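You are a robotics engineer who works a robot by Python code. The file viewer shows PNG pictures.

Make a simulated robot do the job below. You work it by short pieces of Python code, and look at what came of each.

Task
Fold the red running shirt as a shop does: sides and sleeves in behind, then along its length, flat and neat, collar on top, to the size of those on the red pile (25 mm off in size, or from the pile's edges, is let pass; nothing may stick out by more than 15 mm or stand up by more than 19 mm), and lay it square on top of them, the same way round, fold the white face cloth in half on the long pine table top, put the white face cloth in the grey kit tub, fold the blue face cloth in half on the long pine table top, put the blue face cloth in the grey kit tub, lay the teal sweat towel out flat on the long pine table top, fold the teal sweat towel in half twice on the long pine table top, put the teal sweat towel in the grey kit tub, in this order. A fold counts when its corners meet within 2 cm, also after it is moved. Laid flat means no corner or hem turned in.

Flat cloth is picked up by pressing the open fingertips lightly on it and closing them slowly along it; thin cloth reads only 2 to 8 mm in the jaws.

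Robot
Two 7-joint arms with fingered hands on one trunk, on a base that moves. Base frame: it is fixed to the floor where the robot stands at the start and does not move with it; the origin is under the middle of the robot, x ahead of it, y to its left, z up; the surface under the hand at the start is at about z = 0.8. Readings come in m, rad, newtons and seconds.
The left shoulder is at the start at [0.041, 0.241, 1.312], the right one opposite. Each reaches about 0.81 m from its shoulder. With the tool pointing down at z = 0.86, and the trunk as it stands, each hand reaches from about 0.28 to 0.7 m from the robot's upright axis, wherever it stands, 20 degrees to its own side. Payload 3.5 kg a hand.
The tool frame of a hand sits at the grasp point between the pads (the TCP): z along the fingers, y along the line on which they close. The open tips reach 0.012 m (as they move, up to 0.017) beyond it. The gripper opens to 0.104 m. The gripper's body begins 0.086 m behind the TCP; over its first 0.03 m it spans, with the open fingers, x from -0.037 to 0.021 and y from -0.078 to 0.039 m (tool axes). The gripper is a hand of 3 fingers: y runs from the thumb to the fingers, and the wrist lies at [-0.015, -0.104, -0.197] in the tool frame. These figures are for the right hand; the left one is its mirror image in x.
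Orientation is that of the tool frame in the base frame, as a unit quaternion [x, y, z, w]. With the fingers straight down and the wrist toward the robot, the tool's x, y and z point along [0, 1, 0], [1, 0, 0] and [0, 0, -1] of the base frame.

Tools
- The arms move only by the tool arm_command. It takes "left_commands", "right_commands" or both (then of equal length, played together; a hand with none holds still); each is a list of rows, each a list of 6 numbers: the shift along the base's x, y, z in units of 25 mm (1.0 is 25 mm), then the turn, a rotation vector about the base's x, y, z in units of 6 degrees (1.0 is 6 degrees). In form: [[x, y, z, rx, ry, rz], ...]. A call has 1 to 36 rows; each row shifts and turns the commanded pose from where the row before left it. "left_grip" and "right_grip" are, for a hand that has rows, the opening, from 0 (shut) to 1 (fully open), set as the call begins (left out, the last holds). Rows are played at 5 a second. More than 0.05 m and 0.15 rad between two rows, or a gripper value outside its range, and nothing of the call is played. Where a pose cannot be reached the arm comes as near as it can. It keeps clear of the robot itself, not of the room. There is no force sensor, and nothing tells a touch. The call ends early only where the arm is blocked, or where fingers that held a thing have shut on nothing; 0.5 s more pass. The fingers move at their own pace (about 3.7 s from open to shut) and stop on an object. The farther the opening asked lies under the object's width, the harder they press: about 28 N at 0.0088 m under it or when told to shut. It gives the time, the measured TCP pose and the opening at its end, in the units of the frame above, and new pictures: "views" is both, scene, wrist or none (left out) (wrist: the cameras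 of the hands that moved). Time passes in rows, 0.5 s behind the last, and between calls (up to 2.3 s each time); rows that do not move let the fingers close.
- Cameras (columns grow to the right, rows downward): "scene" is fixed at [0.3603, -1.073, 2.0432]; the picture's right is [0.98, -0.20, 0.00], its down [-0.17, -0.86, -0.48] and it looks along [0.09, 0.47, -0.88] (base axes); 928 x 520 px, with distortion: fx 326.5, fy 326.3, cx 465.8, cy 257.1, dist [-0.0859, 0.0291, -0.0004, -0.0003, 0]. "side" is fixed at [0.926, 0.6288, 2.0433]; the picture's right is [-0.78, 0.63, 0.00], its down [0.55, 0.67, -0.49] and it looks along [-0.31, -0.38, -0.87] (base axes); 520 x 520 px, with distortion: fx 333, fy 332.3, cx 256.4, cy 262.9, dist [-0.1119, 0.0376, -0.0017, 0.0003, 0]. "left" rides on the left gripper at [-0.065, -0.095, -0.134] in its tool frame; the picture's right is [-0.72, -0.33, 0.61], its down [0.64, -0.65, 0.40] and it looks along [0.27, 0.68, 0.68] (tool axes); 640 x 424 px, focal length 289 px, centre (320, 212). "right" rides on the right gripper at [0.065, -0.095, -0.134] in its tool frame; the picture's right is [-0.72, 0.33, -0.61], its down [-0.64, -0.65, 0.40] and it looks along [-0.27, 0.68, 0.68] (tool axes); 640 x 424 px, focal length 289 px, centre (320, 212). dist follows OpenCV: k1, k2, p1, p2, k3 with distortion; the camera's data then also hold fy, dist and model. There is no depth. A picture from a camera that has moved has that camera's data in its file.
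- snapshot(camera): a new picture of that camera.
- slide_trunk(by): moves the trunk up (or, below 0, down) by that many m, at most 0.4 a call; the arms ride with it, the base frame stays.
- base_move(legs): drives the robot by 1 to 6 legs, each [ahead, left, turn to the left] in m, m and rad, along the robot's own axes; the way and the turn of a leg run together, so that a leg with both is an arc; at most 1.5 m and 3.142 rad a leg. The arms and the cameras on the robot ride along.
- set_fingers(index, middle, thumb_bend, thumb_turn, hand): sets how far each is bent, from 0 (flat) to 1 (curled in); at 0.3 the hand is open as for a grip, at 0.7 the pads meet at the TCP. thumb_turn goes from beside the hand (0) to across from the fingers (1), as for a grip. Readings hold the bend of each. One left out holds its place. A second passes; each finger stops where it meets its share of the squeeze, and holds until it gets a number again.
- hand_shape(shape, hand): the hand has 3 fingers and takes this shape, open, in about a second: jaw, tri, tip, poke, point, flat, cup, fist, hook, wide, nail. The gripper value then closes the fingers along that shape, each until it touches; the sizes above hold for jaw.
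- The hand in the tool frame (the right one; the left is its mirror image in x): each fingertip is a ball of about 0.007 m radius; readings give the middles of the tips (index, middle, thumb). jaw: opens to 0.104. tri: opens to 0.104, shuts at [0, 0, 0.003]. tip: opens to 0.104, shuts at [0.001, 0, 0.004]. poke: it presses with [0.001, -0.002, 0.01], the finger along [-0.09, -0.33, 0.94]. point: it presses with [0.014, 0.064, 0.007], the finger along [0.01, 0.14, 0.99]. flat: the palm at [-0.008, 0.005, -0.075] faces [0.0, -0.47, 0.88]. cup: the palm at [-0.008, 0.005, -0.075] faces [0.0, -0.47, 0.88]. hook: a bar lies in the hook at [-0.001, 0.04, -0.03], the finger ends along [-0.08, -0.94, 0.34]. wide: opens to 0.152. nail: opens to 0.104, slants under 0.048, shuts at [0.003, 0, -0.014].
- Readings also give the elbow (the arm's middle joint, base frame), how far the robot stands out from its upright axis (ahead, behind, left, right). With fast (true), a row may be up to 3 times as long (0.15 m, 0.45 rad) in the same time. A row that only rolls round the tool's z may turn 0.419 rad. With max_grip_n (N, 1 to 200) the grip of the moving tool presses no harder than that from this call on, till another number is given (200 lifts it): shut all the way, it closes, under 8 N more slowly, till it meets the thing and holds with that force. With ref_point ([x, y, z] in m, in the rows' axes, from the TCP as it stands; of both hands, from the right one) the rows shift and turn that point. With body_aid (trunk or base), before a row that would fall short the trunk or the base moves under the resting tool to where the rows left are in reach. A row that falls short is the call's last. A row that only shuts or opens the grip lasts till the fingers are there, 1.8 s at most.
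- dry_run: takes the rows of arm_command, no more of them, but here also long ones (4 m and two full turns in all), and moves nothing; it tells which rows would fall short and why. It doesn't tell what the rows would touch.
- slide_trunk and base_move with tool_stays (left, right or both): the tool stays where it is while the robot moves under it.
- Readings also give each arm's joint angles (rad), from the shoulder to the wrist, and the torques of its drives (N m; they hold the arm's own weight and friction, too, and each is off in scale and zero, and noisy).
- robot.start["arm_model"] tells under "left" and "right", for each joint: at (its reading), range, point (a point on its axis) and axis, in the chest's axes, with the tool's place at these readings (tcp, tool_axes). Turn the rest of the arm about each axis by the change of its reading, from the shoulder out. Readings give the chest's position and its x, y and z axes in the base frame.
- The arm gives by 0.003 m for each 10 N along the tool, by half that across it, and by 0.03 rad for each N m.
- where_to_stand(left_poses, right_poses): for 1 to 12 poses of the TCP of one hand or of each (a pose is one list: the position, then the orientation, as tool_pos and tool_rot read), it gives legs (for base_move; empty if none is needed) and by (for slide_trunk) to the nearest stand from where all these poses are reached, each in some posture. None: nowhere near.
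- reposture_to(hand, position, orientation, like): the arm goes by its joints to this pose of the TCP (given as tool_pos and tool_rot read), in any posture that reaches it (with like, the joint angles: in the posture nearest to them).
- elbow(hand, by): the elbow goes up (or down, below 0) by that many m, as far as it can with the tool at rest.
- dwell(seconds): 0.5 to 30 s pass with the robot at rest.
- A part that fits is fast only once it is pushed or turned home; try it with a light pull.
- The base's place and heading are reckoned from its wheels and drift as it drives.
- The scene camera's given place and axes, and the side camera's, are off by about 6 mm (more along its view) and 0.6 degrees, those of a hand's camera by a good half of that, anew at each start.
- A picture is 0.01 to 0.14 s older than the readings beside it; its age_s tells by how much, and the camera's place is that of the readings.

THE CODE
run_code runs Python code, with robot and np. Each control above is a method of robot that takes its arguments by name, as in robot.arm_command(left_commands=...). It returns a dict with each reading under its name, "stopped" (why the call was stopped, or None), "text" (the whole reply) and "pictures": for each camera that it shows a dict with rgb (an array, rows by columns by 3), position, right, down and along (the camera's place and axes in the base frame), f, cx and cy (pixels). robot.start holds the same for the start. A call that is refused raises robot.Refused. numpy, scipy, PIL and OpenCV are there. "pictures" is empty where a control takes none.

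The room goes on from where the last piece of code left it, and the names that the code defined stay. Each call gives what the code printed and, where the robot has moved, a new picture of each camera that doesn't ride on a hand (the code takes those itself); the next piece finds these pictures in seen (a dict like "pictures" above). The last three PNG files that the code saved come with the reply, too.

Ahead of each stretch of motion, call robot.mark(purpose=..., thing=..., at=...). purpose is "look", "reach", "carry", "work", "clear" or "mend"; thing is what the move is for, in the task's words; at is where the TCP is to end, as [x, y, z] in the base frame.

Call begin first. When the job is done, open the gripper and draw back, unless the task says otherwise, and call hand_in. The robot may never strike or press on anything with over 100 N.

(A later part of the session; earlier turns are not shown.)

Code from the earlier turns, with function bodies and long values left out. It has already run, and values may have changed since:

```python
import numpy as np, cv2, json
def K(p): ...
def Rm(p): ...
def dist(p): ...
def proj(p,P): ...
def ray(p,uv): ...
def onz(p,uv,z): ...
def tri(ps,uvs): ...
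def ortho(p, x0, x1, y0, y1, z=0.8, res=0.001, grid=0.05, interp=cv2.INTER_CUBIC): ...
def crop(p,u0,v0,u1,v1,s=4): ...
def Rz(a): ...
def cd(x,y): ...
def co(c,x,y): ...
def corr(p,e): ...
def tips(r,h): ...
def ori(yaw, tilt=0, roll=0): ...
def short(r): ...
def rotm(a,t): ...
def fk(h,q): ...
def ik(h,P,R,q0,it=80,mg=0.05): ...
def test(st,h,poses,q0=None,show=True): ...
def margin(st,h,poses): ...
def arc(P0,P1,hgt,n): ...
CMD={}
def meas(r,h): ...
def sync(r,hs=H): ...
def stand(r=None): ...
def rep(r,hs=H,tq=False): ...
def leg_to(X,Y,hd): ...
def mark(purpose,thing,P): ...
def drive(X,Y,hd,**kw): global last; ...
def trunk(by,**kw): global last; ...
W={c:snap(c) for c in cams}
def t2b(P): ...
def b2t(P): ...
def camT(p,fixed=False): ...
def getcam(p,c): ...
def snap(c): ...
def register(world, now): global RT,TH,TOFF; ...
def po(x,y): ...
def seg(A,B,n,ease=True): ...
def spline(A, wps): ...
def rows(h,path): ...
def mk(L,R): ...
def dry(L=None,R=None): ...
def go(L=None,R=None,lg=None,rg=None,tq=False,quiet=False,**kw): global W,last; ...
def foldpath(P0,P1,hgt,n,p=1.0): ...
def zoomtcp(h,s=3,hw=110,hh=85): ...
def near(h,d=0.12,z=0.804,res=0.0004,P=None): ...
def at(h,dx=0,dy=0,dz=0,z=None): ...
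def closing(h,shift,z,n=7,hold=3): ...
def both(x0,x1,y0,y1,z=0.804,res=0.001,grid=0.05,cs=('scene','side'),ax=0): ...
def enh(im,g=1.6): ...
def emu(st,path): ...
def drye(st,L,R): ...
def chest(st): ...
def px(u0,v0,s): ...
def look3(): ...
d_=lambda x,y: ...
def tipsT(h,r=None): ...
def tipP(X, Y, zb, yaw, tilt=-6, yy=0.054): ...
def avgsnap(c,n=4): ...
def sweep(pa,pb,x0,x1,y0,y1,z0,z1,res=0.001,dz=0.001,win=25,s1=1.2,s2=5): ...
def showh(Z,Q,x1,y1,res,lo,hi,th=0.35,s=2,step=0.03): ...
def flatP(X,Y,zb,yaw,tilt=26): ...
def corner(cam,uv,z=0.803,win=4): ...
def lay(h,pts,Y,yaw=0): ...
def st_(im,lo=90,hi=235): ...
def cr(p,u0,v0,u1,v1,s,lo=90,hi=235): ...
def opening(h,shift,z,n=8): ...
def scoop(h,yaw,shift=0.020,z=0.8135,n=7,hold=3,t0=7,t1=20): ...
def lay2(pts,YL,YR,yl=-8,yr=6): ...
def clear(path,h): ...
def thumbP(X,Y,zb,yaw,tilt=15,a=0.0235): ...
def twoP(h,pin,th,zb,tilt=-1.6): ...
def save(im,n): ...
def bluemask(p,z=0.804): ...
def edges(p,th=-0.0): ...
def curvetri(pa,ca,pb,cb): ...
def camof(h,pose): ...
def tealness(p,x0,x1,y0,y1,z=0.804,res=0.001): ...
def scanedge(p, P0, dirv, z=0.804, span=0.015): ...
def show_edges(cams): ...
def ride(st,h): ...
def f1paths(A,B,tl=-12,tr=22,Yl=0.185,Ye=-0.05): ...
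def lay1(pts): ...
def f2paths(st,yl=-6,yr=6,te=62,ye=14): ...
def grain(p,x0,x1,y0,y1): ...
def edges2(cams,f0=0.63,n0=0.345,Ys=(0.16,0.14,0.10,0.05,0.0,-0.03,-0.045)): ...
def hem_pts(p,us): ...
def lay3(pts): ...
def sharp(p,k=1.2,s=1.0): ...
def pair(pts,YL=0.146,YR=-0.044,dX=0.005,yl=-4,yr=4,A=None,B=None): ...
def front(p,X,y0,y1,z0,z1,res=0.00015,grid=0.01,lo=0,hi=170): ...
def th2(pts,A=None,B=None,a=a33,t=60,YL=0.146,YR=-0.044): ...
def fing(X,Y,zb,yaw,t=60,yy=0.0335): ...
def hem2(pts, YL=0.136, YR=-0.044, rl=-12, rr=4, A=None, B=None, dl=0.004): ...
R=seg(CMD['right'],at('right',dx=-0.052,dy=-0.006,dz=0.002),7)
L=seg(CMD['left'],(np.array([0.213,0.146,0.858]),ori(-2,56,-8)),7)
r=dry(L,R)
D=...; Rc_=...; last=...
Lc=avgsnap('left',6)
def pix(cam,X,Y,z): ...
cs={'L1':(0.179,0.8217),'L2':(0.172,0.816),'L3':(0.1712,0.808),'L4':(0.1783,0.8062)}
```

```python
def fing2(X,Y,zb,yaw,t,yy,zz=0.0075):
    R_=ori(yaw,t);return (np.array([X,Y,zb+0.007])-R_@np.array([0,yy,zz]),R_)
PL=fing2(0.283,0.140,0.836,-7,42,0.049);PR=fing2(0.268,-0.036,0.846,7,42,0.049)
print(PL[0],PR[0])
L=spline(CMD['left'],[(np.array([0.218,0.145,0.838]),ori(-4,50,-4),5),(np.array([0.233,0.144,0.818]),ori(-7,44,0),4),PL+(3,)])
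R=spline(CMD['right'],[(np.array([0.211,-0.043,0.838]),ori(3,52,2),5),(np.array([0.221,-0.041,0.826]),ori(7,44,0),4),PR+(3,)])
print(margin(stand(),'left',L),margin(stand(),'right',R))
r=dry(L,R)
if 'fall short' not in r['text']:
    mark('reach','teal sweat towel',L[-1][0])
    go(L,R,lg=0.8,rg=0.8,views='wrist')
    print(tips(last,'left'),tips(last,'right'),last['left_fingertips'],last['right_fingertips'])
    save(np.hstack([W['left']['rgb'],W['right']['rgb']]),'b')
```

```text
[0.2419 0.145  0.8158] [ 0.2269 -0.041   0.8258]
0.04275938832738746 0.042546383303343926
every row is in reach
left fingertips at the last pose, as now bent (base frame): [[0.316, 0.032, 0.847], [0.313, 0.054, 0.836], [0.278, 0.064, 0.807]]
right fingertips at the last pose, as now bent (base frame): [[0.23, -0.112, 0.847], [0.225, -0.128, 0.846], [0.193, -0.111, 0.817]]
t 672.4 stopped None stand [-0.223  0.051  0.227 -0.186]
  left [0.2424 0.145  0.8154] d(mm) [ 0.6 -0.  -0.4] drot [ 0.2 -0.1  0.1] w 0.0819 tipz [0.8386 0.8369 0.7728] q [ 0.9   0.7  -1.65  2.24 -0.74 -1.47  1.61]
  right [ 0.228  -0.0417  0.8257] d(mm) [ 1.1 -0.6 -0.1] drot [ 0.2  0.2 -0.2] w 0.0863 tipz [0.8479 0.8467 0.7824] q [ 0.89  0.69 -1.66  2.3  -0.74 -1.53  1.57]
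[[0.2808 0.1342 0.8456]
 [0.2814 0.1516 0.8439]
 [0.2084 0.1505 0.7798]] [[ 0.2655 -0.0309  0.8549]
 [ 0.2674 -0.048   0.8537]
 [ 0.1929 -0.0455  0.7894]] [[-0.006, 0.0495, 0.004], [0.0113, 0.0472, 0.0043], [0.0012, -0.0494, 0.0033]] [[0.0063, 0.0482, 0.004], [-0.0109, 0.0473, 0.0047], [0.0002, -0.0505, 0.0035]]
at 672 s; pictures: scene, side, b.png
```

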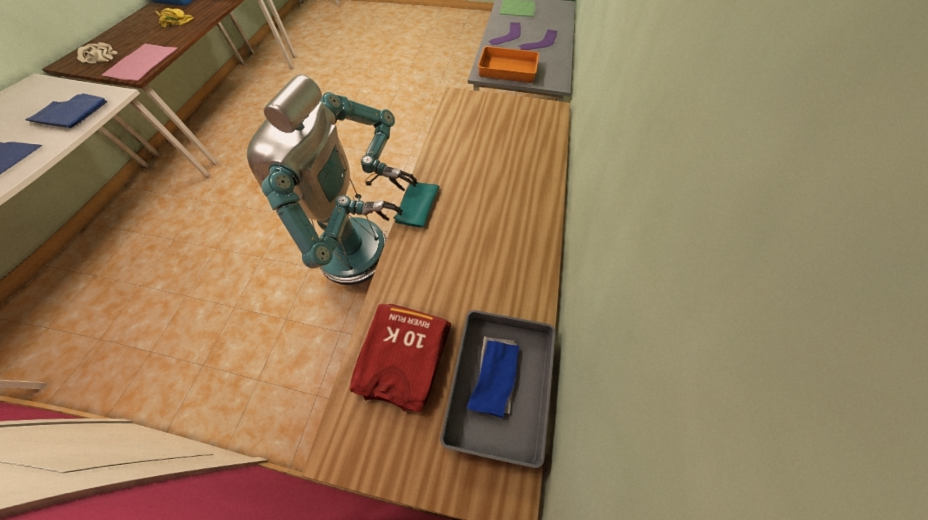

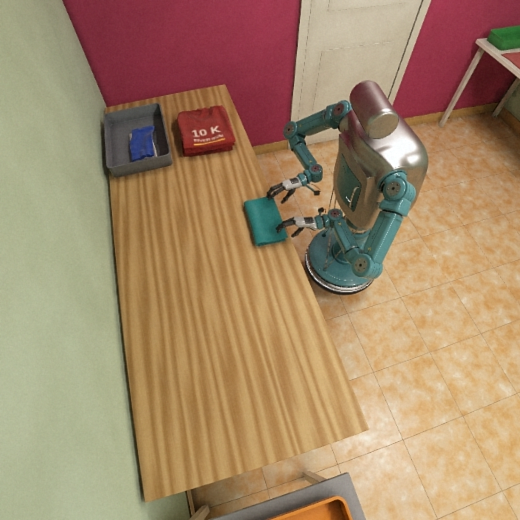

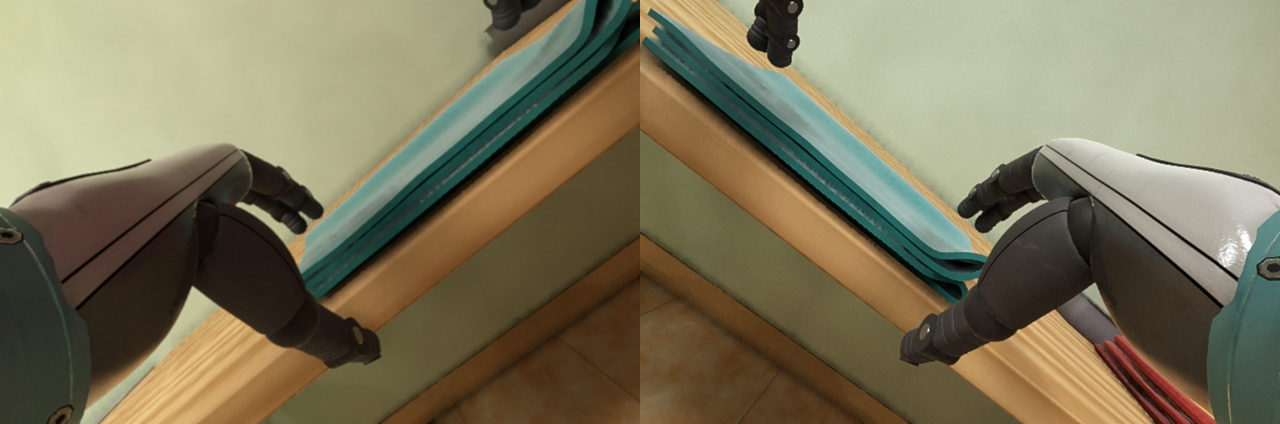

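```python
A=at('left',dx=0.006,dz=-0.0243);B=at('right',dx=0.007,dy=0.006,dz=-0.0335)
L=spline(CMD['left'],[(CMD['left'][0]+[0.006,0,-0.011],A[1],2),A+(3,)])
R=spline(CMD['right'],[(CMD['right'][0]+[0.007,0.006,-0.012],B[1],2),B+(3,)])
A2=(A[0]+[-0.051,0,0],A[1]);B2=(B[0]+[-0.036,0,0],B[1])
L+=[A]+seg(A,A2,8);R+=[B]+seg(B,B2,8)
print(margin(stand(),'left',L),margin(stand(),'right',R))
r=dry(L,R)
if 'fall short' not in r['text']:
    mark('work','teal sweat towel',L[-1][0])
    go(L,R,views='wrist',tq=True)
    print(tips(last,'left'),tips(last,'right'))
    D=avgsnap('side',8);S=avgsnap('scene',8)
    save(np.hstack([W['left']['rgb'],W['right']['rgb']]),'b')
    save(np.hstack([ortho(sharp(S),0.16,0.42,-0.10,0.21,0.815,0.0004,0.02),ortho(sharp(D),0.16,0.42,-0.10,0.21,0.815,0.0004,0.02)])*1.2,'a')
```

```text
0.0557940673357149 0.04885529010989653
every row is in reach
left fingertips at the last pose, as now bent (base frame): [[0.272, 0.051, 0.822], [0.28, 0.066, 0.821], [0.211, 0.092, 0.757]]
right fingertips at the last pose, as now bent (base frame): [[0.214, -0.098, 0.821], [0.21, -0.114, 0.821], [0.142, -0.085, 0.756]]
t 675.7 stopped None stand [-0.223  0.051  0.227 -0.186]
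  left [0.1978 0.1448 0.792 ] d(mm) [ 1.  -0.2  0.5] drot [ 0.2 -0.3  0.2] w 0.0811 tipz [0.8139 0.8153 0.7493] q [ 0.79  0.69 -1.72  2.25 -0.9  -1.53  1.63]
    tq [6.67, 0.74, 2.21, 4.04, -0.71, -0.1, 0.21] tips [[-0.0058, 0.048, 0.0045], [0.0106, 0.0492, 0.0039], [0.0012, -0.0494, 0.0033]] bend [0.39, 0.38, 0.39, 0.99]
  right [ 0.1986 -0.0357  0.7925] d(mm) [ 0.7 -0.7  0.2] drot [ 0.3  0.1 -0.1] w 0.0853 tipz [0.8147 0.8163 0.7492] q [ 0.81  0.65 -1.74  2.24 -0.87 -1.56  1.63]
    tq [4.74, 0.92, 2.03, 4.09, -0.53, 0.03, 0.03] tips [[0.0068, 0.0486, 0.0044], [-0.0102, 0.0498, 0.0033], [0.0002, -0.0505, 0.0035]] bend [0.38, 0.38, 0.36, 0.99]
[[0.2354 0.1344 0.8209]
 [0.2378 0.1506 0.8223]
 [0.1639 0.1502 0.7563]] [[ 0.2366 -0.0244  0.8217]
 [ 0.2388 -0.0413  0.8233]
 [ 0.1636 -0.0396  0.7562]]
at 676 s; pictures: scene, side, b.png, a.png
```

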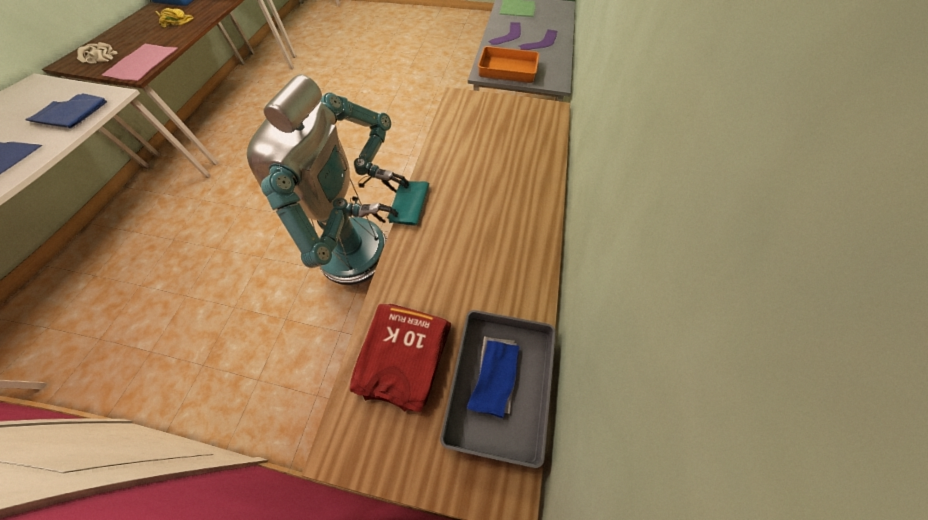

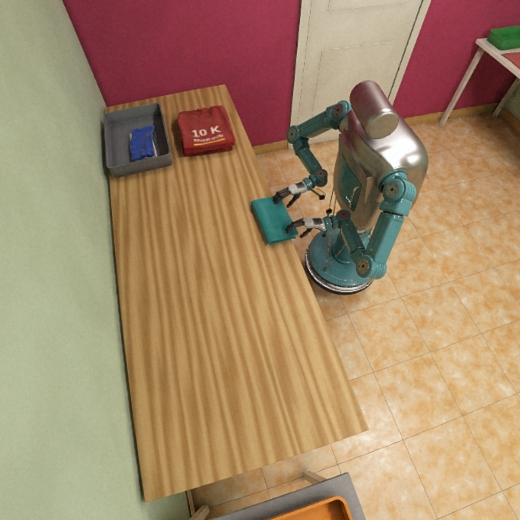

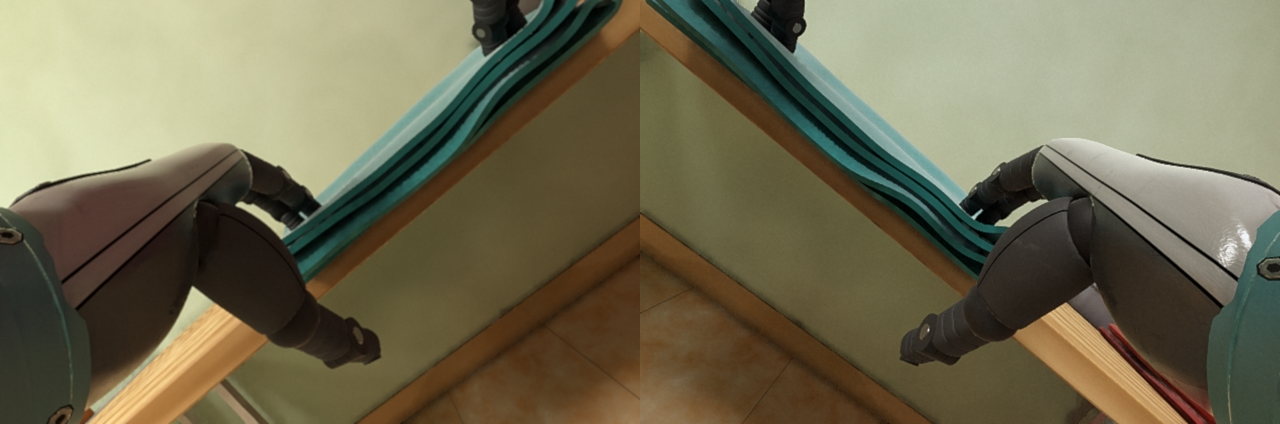

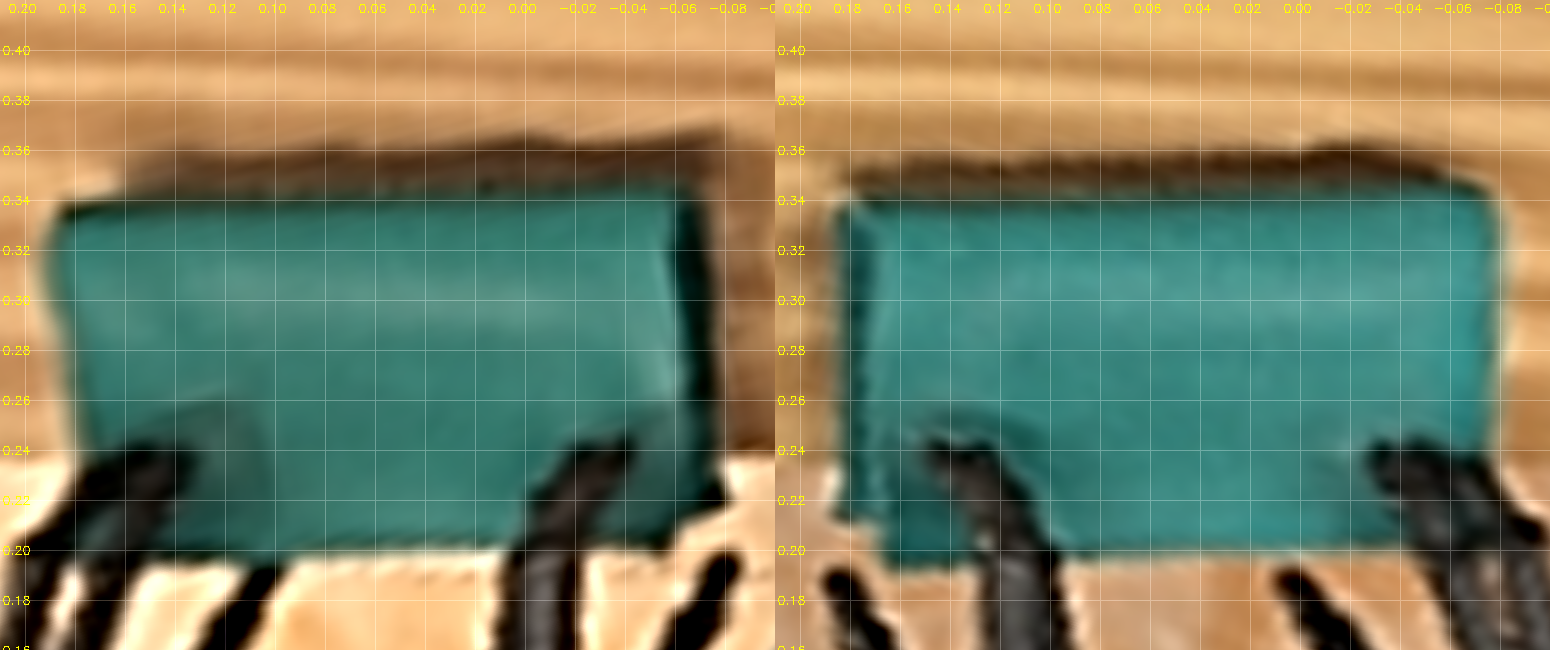

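```python
Lc=avgsnap('left',4);Rc_=avgsnap('right',4)
save(np.vstack([front(Lc,0.20,-0.09,0.2,0.775,0.85,res=0.0002),front(Rc_,0.20,-0.09,0.2,0.775,0.85,res=0.0002)]),'c')
save(np.hstack([cr(sharp(D),277,218,305,246,25,10,190),cr(sharp(S),382,202,410,230,25,10,190)]),'a')
print(Lc['position'],Rc_['position'])
```

```text
[0.0281 0.1004 0.8276] [0.0335 0.0087 0.829 ]
at 676 s; pictures: c.png, a.png
```

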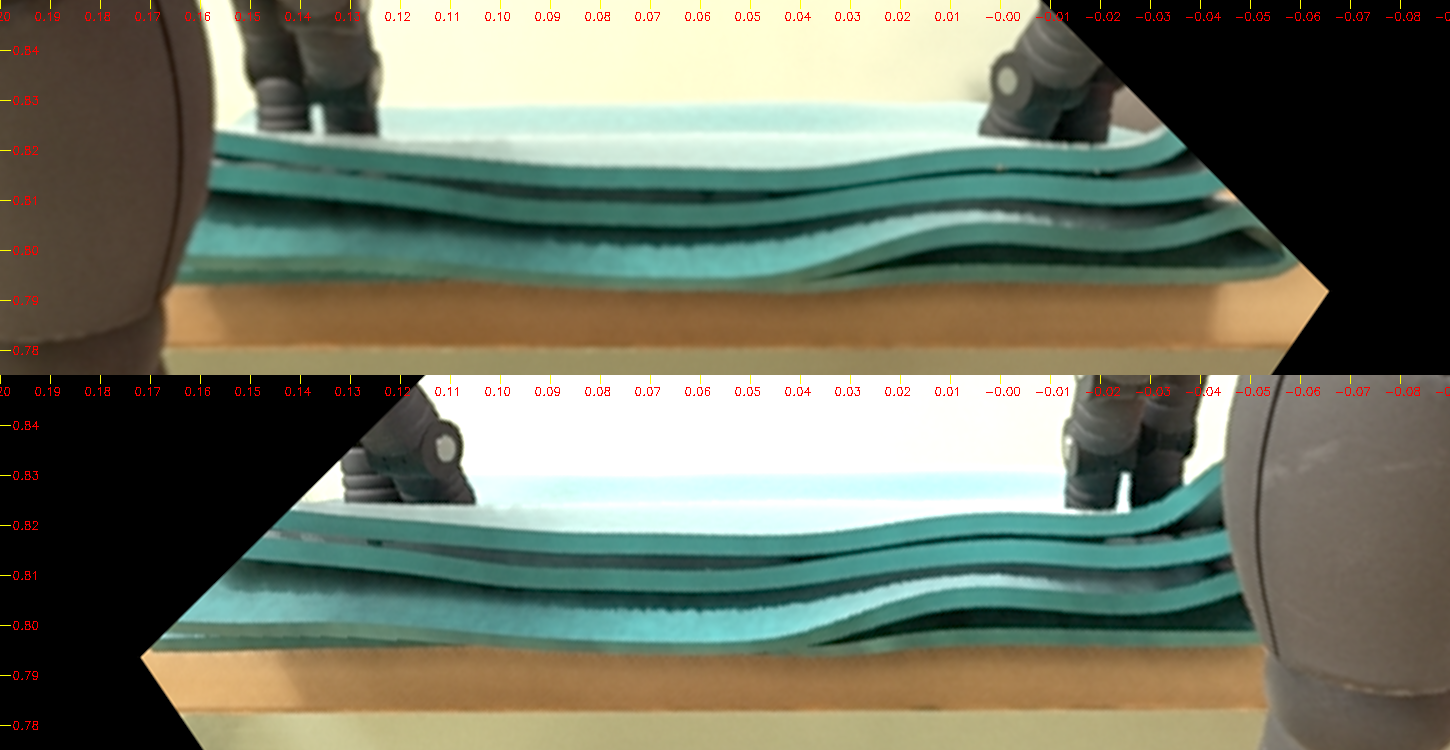

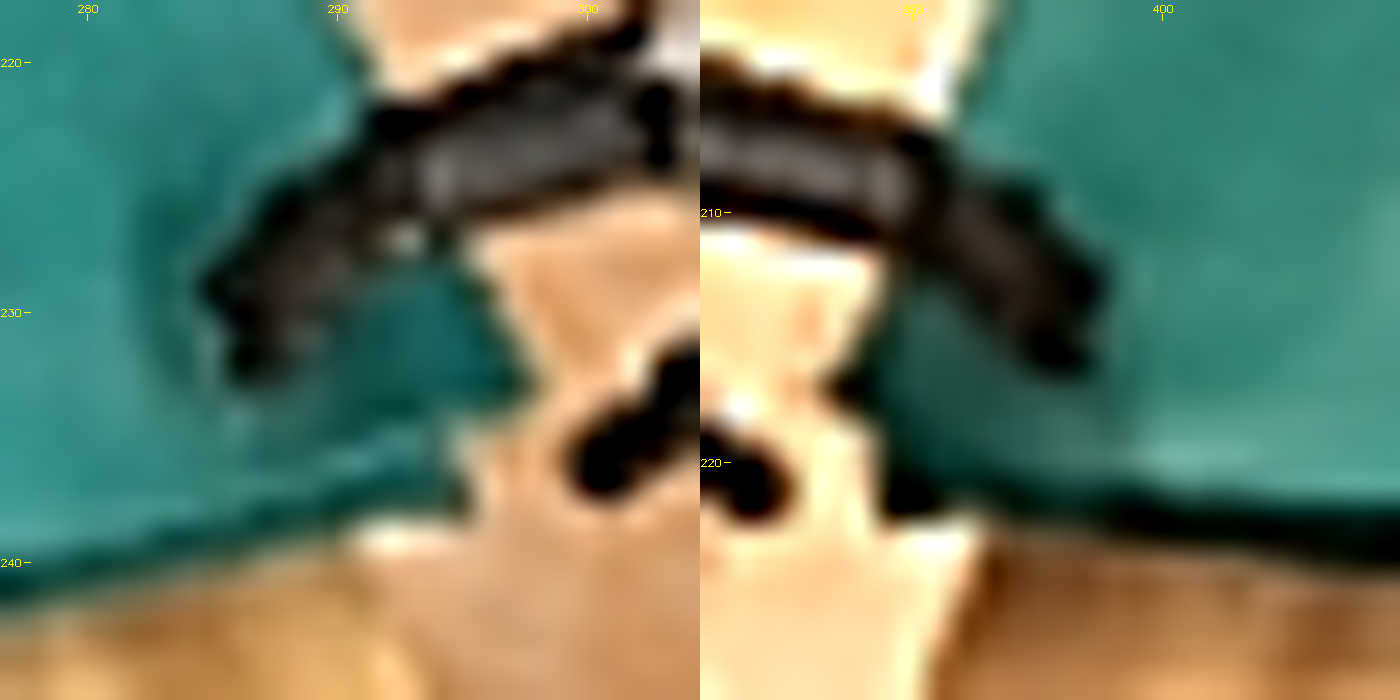

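```python
print(onz(D,np.array([[295.4,238.3]]),0.797),onz(D,np.array([[298.2,233.2]]),0.826))
print(proj(D,[[0.194,0.167,0.799],[0.200,0.167,0.799],[0.205,0.179,0.797]]))
print(onz(S,np.array([[388.6,222.2]]),0.797),onz(S,np.array([[386.5,217]]),0.835))
# the wave in the third layer, seen by both hand cameras
def fp(cam,X,Y,z): return proj(cam,[[X,Y,z]])
print(tri([Lc,Rc_],[fp(Lc,0.2,0.035,0.7945),fp(Rc_,0.2,0.036,0.7955)]))
save(np.hstack([cr(Rc_,0,0,110,110,7,0,170),cr(Lc,530,0,640,110,7,0,170)]),'a')
```

```text
[[0.2069 0.1766 0.797 ]] [[0.195 0.172 0.826]]
[[297.3993 235.7003]
 [296.1539 236.0101]
 [295.9747 238.6254]]
[[ 0.2093 -0.0692  0.797 ]] [[ 0.2069 -0.0673  0.835 ]]
(array([0.1982, 0.0357, 0.7954]), [0.0005, 0.0005])
at 676 s; pictures: a.png
```

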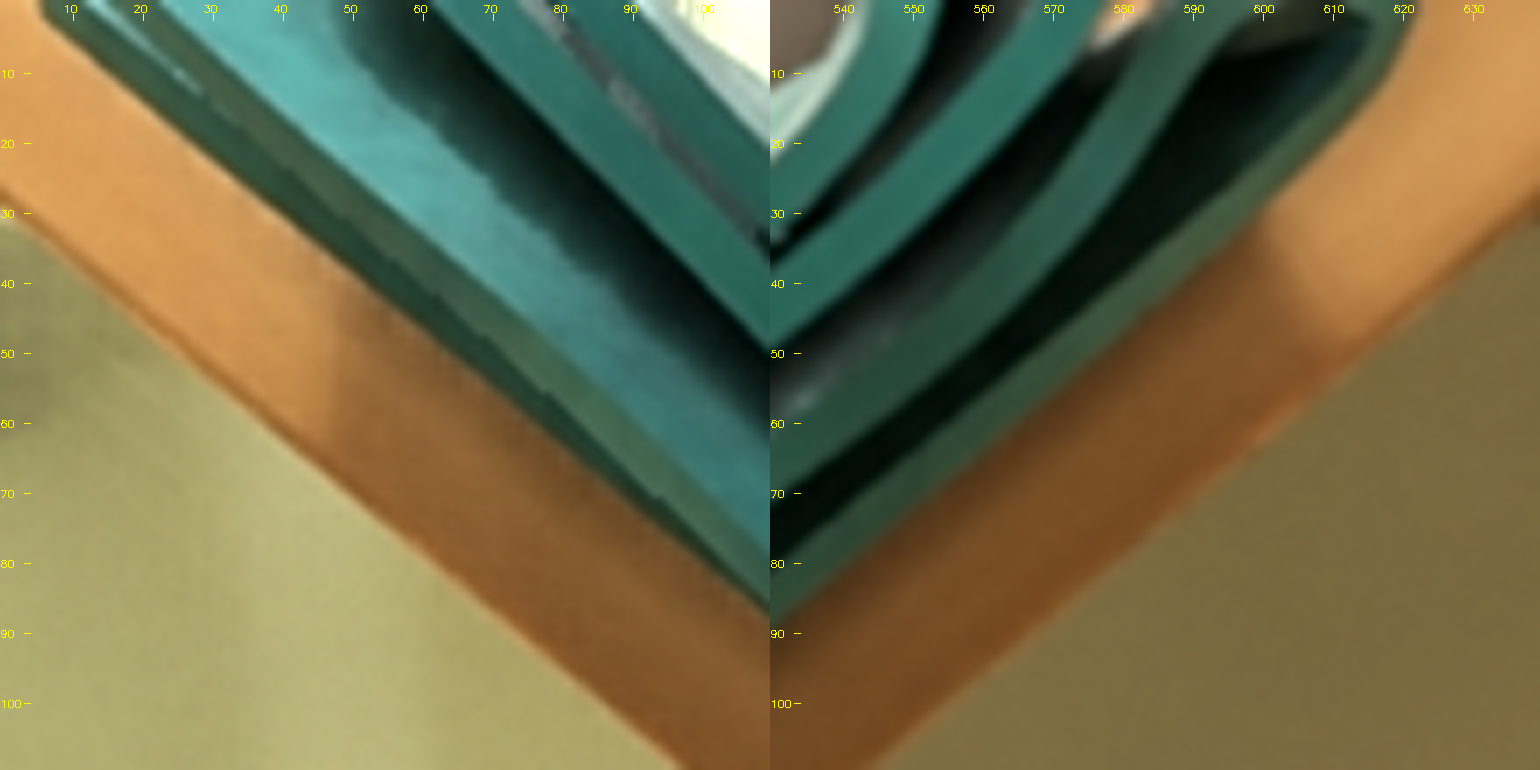

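```python
def tcp_from_thumb(X,Y,zc,yaw,t,a):
    R_=ori(yaw,t);return (np.array([X,Y,zc])-R_@np.array([0,-a,0.0035]),R_)
TL=tcp_from_thumb(0.2165,0.141,0.789,-7,65,0.0257);TR=tcp_from_thumb(0.2165,-0.037,0.790,7,65,0.0257)
def mkpath(h,T,yaw):
    P=CMD[h][0];R0=CMD[h][1]
    return spline(CMD[h],[(P+[-0.005,0,0.0005],R0,2),(P+[-0.005,0,0.011],R0,2),((P+T[0])/2+[-0.002,0,0.006],ori(yaw,54),3),T+(4,)])
L=mkpath('left',TL,-7);R=mkpath('right',TR,7)
for P,R_ in L: print(np.round(P+R_@np.array([0,-0.0495,0.0035]),4),np.round(P+R_@np.array([0,0.0485,0.004]),4))
print(margin(stand(),'left',L),margin(stand(),'right',R))
r=dry(L,R)
```

```text
[0.1602 0.1492 0.7559] [0.2328 0.1403 0.8211]
[0.1577 0.1492 0.7563] [0.2303 0.1403 0.8215]
[0.1577 0.1492 0.7609] [0.2303 0.1403 0.8261]
[0.1577 0.1492 0.7668] [0.2303 0.1403 0.832 ]
[0.1635 0.1484 0.767 ] [0.2315 0.1401 0.8372]
[0.1732 0.1471 0.7668] [0.2361 0.1393 0.8416]
[0.1824 0.1458 0.7665] [0.24   0.1387 0.8455]
[0.1895 0.1447 0.767 ] [0.2433 0.1381 0.8487]
[0.1967 0.1436 0.7676] [0.2465 0.1375 0.8518]
[0.2028 0.1427 0.7678] [0.2485 0.1371 0.8543]
[0.2065 0.1422 0.7674] [0.2481 0.1371 0.856 ]
0.04450775152821668 0.04622452577290259
every row is in reach
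left fingertips at the last pose, as now bent (base frame): [[0.283, 0.043, 0.856], [0.291, 0.058, 0.857], [0.249, 0.069, 0.768]]
right fingertips at the last pose, as now bent (base frame): [[0.224, -0.105, 0.857], [0.22, -0.12, 0.857], [0.182, -0.1, 0.768]]
at 676 s; pictures: scene, side
```

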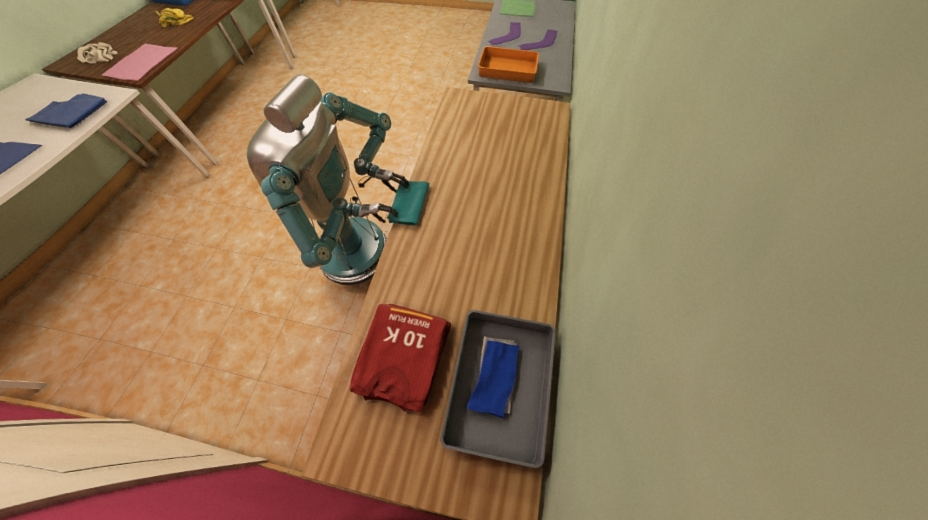

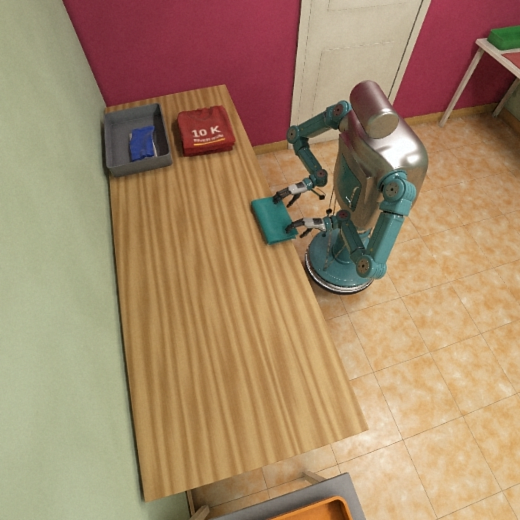

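```python
TL2=(TL[0]+[0,0,-0.005],TL[1]);TR2=(TR[0]+[0,0,-0.005],TR[1])
L=mkpath('left',TL2,-7);R=mkpath('right',TR2,7)
r=dry(L,R)
if 'fall short' not in r['text']:
    mark('reach','teal sweat towel',L[-1][0])
    go(L,R,views='wrist')
    print(tips(last,'left'),tips(last,'right'))
    D=avgsnap('side',8);S=avgsnap('scene',8);Lc=avgsnap('left',4);Rc_=avgsnap('right',4)
    save(np.hstack([W['left']['rgb'],W['right']['rgb']]),'b')
    save(np.vstack([front(Lc,0.20,-0.09,0.2,0.765,0.85,res=0.0002),front(Rc_,0.20,-0.09,0.2,0.765,0.85,res=0.0002)]),'c')
    save(np.hstack([cr(sharp(D),277,218,305,246,25,10,190),cr(sharp(S),382,202,410,230,25,10,190)]),'a')
```

```text
every row is in reach
left fingertips at the last pose, as now bent (base frame): [[0.283, 0.043, 0.851], [0.291, 0.058, 0.852], [0.249, 0.069, 0.763]]
right fingertips at the last pose, as now bent (base frame): [[0.224, -0.105, 0.852], [0.22, -0.12, 0.852], [0.182, -0.1, 0.763]]
t 678.3 stopped None stand [-0.223  0.051  0.227 -0.186]
  left [0.2247 0.1396 0.8087] d(mm) [ 0.6 -0.5 -0.1] drot [ 0.2 -0.1  0.2] w 0.0819 tipz [0.8446 0.8447 0.7555] q [ 0.77  0.62 -1.78  1.97 -1.33 -1.56  1.86]
  right [ 0.2252 -0.0363  0.8097] d(mm) [ 1.1 -0.3 -0.1] drot [0.1 0.  0.3] w 0.085 tipz [0.8449 0.8456 0.7555] q [ 0.8   0.61 -1.8   1.96 -1.32 -1.58  1.86]
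[[0.2487 0.1315 0.8516]
 [0.2501 0.1471 0.8517]
 [0.2071 0.143  0.7625]] [[ 0.2487 -0.0265  0.8519]
 [ 0.2507 -0.044   0.8526]
 [ 0.2071 -0.0384  0.7625]]
at 678 s; pictures: scene, side, b.png, c.png, a.png
```

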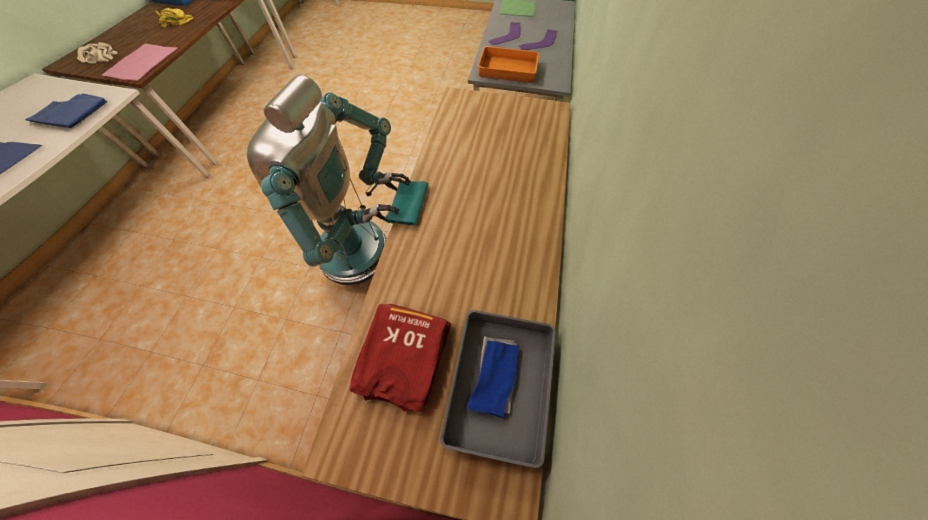

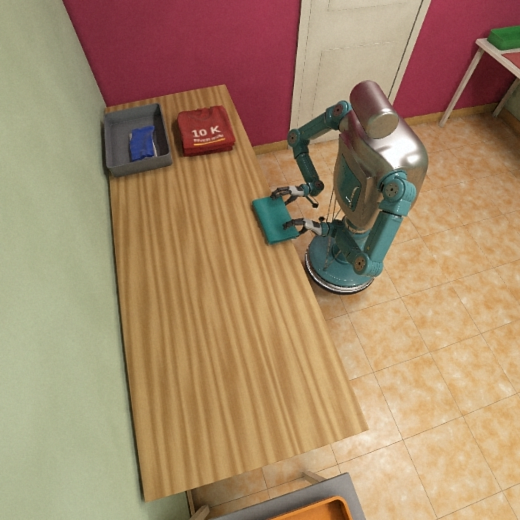

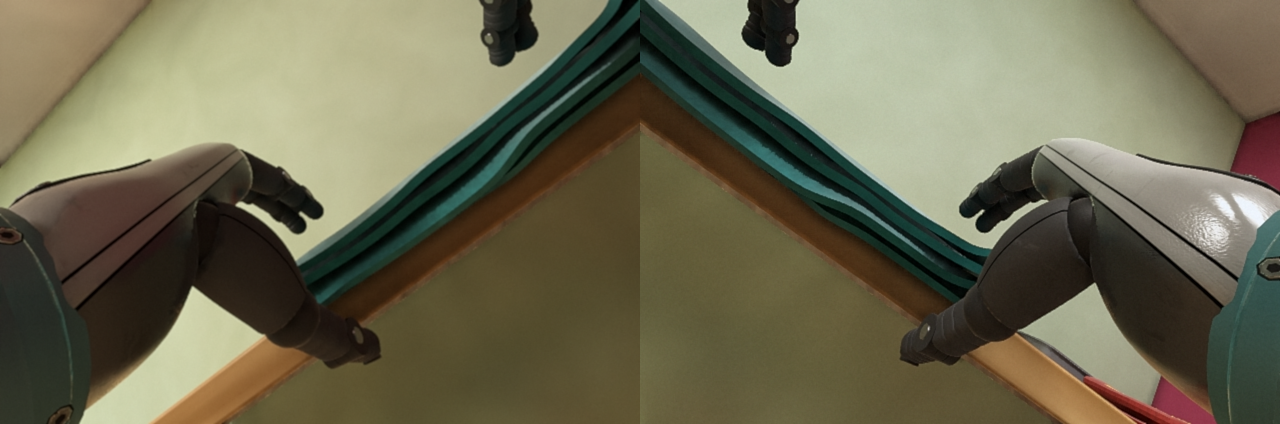

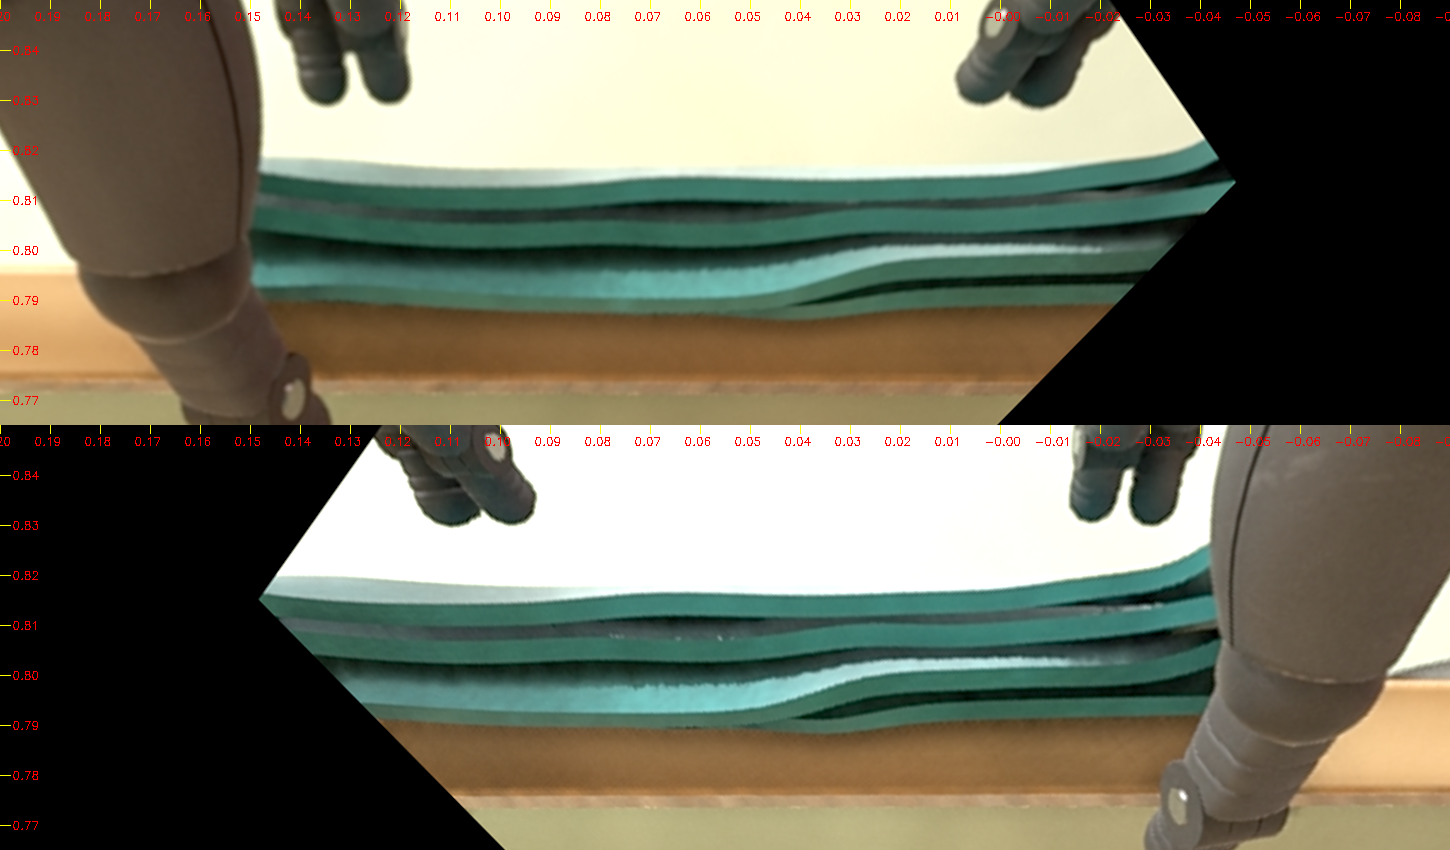

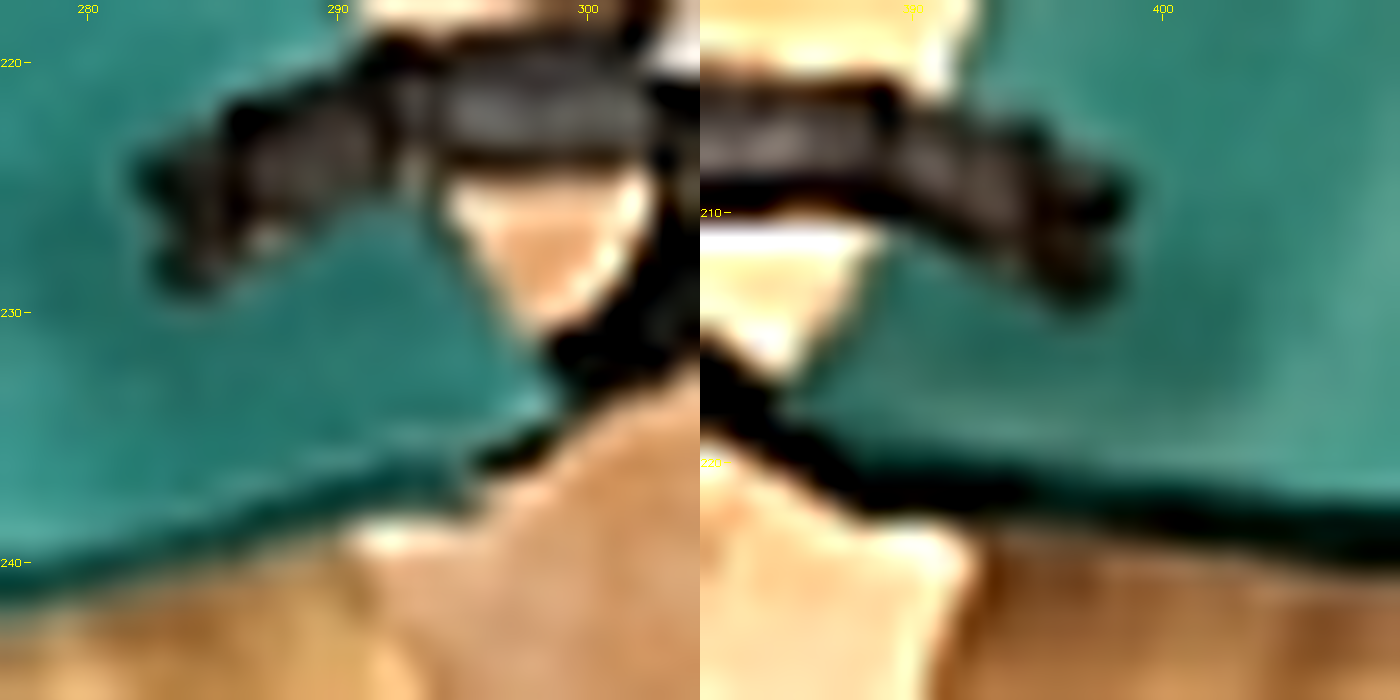

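```python
A=tcp_from_thumb(0.217,0.142,0.772,-7,65,0.0335);B=tcp_from_thumb(0.217,-0.037,0.774,7,65,0.0335)
L=seg(CMD['left'],A,4)+[A];R=seg(CMD['right'],B,4)+[B]
mark('reach','teal sweat towel',A[0])
go(L,R,lg=0.5,rg=0.5)
print(tips(last,'left'),tips(last,'right'))
Lc=avgsnap('left',3);Rc_=avgsnap('right',3)
save(np.vstack([front(Lc,0.20,-0.09,0.2,0.765,0.85,res=0.0002),front(Rc_,0.20,-0.09,0.2,0.765,0.85,res=0.0002)]),'c')
```

```text
t 679.8 stopped None stand [-0.223  0.051  0.227 -0.186]
  left [0.2285 0.1401 0.8038] d(mm) [ 0.6 -0.5 -0. ] drot [0.3 0.1 0.2] w 0.0504 tipz [0.8244 0.8249 0.766 ] q [ 0.79  0.61 -1.79  1.94 -1.32 -1.56  1.88]
  right [ 0.2289 -0.036   0.8061] d(mm) [ 0.9 -0.4  0.3] drot [-0.1  0.1  0.4] w 0.0512 tipz [0.8269 0.8277 0.7678] q [ 0.8   0.6  -1.8   1.95 -1.31 -1.57  1.87]
[[0.2448 0.1323 0.8314]
 [0.2472 0.1494 0.8319]
 [0.2172 0.1417 0.773 ]] [[ 0.2451 -0.0277  0.8339]
 [ 0.248  -0.0453  0.8347]
 [ 0.2182 -0.0373  0.7748]]
at 680 s; pictures: scene, side, c.png
```

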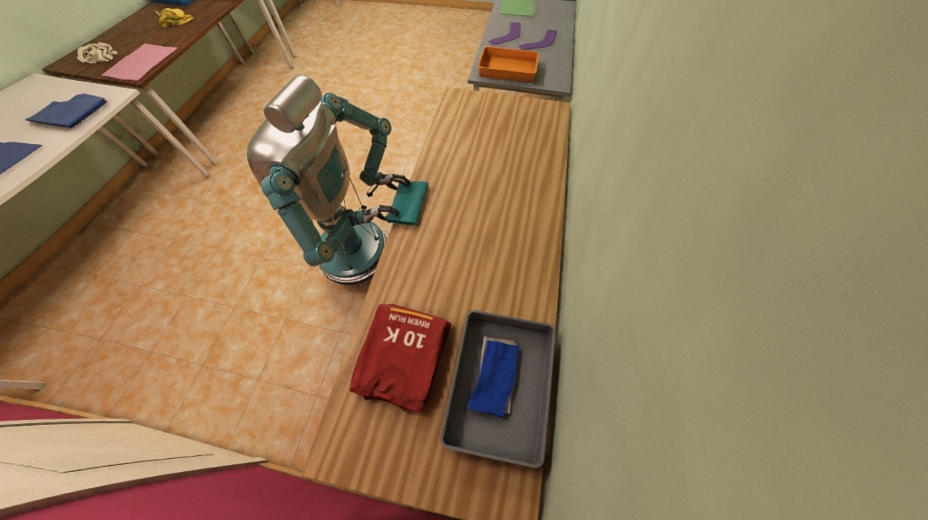

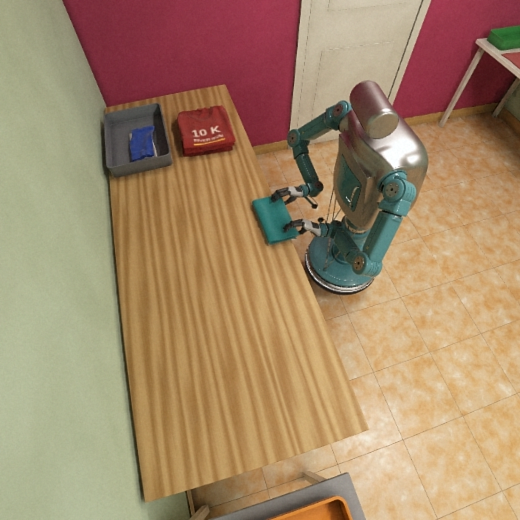

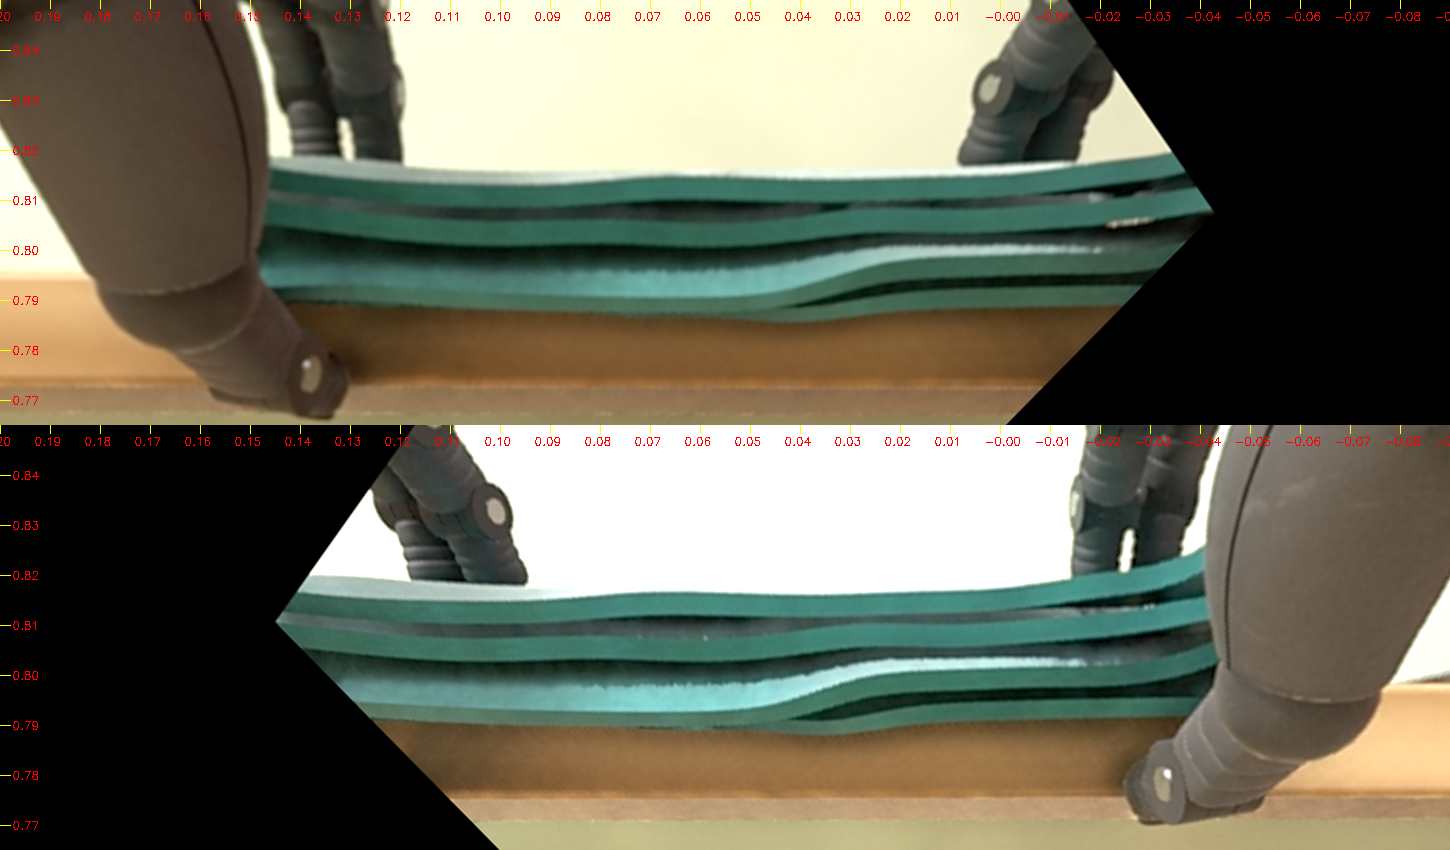

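```python
A=tcp_from_thumb(0.2168,0.142,0.792,-7,65,0.0335);B=tcp_from_thumb(0.2165,-0.037,0.793,7,65,0.0335)
mark('reach','teal sweat towel',A[0])
go(seg(CMD['left'],A,3),seg(CMD['right'],B,3),quiet=True)
L=[];R=[]
for i in range(1,9):
    u=min(1,(i+0.8)/8);a=0.0335+(0.0115-0.0335)*u
    L.append(tcp_from_thumb(0.2168-0.001*u,0.142,0.792+0.012*u,-7,65,a));R.append(tcp_from_thumb(0.2165-0.001*u,-0.037,0.793+0.012*u,7,65,a))
L+=[L[-1]]*4;R+=[R[-1]]*4
go(L,R,lg=0,rg=0,tq=True,views='wrist')
print(tips(last,'left'),tips(last,'right'))
D=avgsnap('side',8);S=avgsnap('scene',8);Lc=avgsnap('left',4);Rc_=avgsnap('right',4)
save(np.hstack([W['left']['rgb'],W['right']['rgb']]),'b')
save(np.vstack([front(Lc,0.20,-0.09,0.2,0.775,0.86,res=0.0002),front(Rc_,0.20,-0.09,0.2,0.775,0.86,res=0.0002)]),'c')
save(np.hstack([cr(sharp(D),277,218,305,246,25,10,190),cr(sharp(S),382,202,410,230,25,10,190)]),'a')
```

```text
t 683.7 stopped None stand [-0.223  0.051  0.227 -0.186]
  left [0.2192 0.1415 0.8164] d(mm) [ 1.7 -0.3  0.5] drot [ 0.2 -0.1  0.2] w 0.0 tipz [0.8133 0.8144 0.7961] q [ 0.78  0.63 -1.79  2.01 -1.33 -1.57  1.83]
    tq [6.79, 1.25, 2.23, 3.83, -0.41, -0.2, 0.13] tips [[-0.0065, 0.0068, 0.0053], [0.0113, 0.0077, 0.0049], [0.0006, -0.0133, 0.0029]] bend [0.68, 0.68, 0.67, 1.0]
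  right [ 0.2188 -0.0374  0.8177] d(mm) [ 1.6 -0.6  0.8] drot [0.1 0.  0.3] w 0.0023 tipz [0.8162 0.8145 0.7971] q [ 0.8   0.62 -1.82  2.01 -1.32 -1.59  1.83]
    tq [5.04, 1.35, 1.68, 3.87, -0.21, -0.16, -0.04] tips [[0.0064, 0.0082, 0.0047], [-0.0099, 0.0065, 0.0049], [0.0003, -0.0133, 0.0036]] bend [0.68, 0.69, 0.66, 1.0]
[[0.226  0.1341 0.8203]
 [0.2282 0.1518 0.8214]
 [0.2163 0.1425 0.8031]] [[ 0.2257 -0.03    0.8232]
 [ 0.2272 -0.0463  0.8215]
 [ 0.2164 -0.0373  0.8041]]
at 684 s; pictures: scene, side, b.png, c.png, a.png
```

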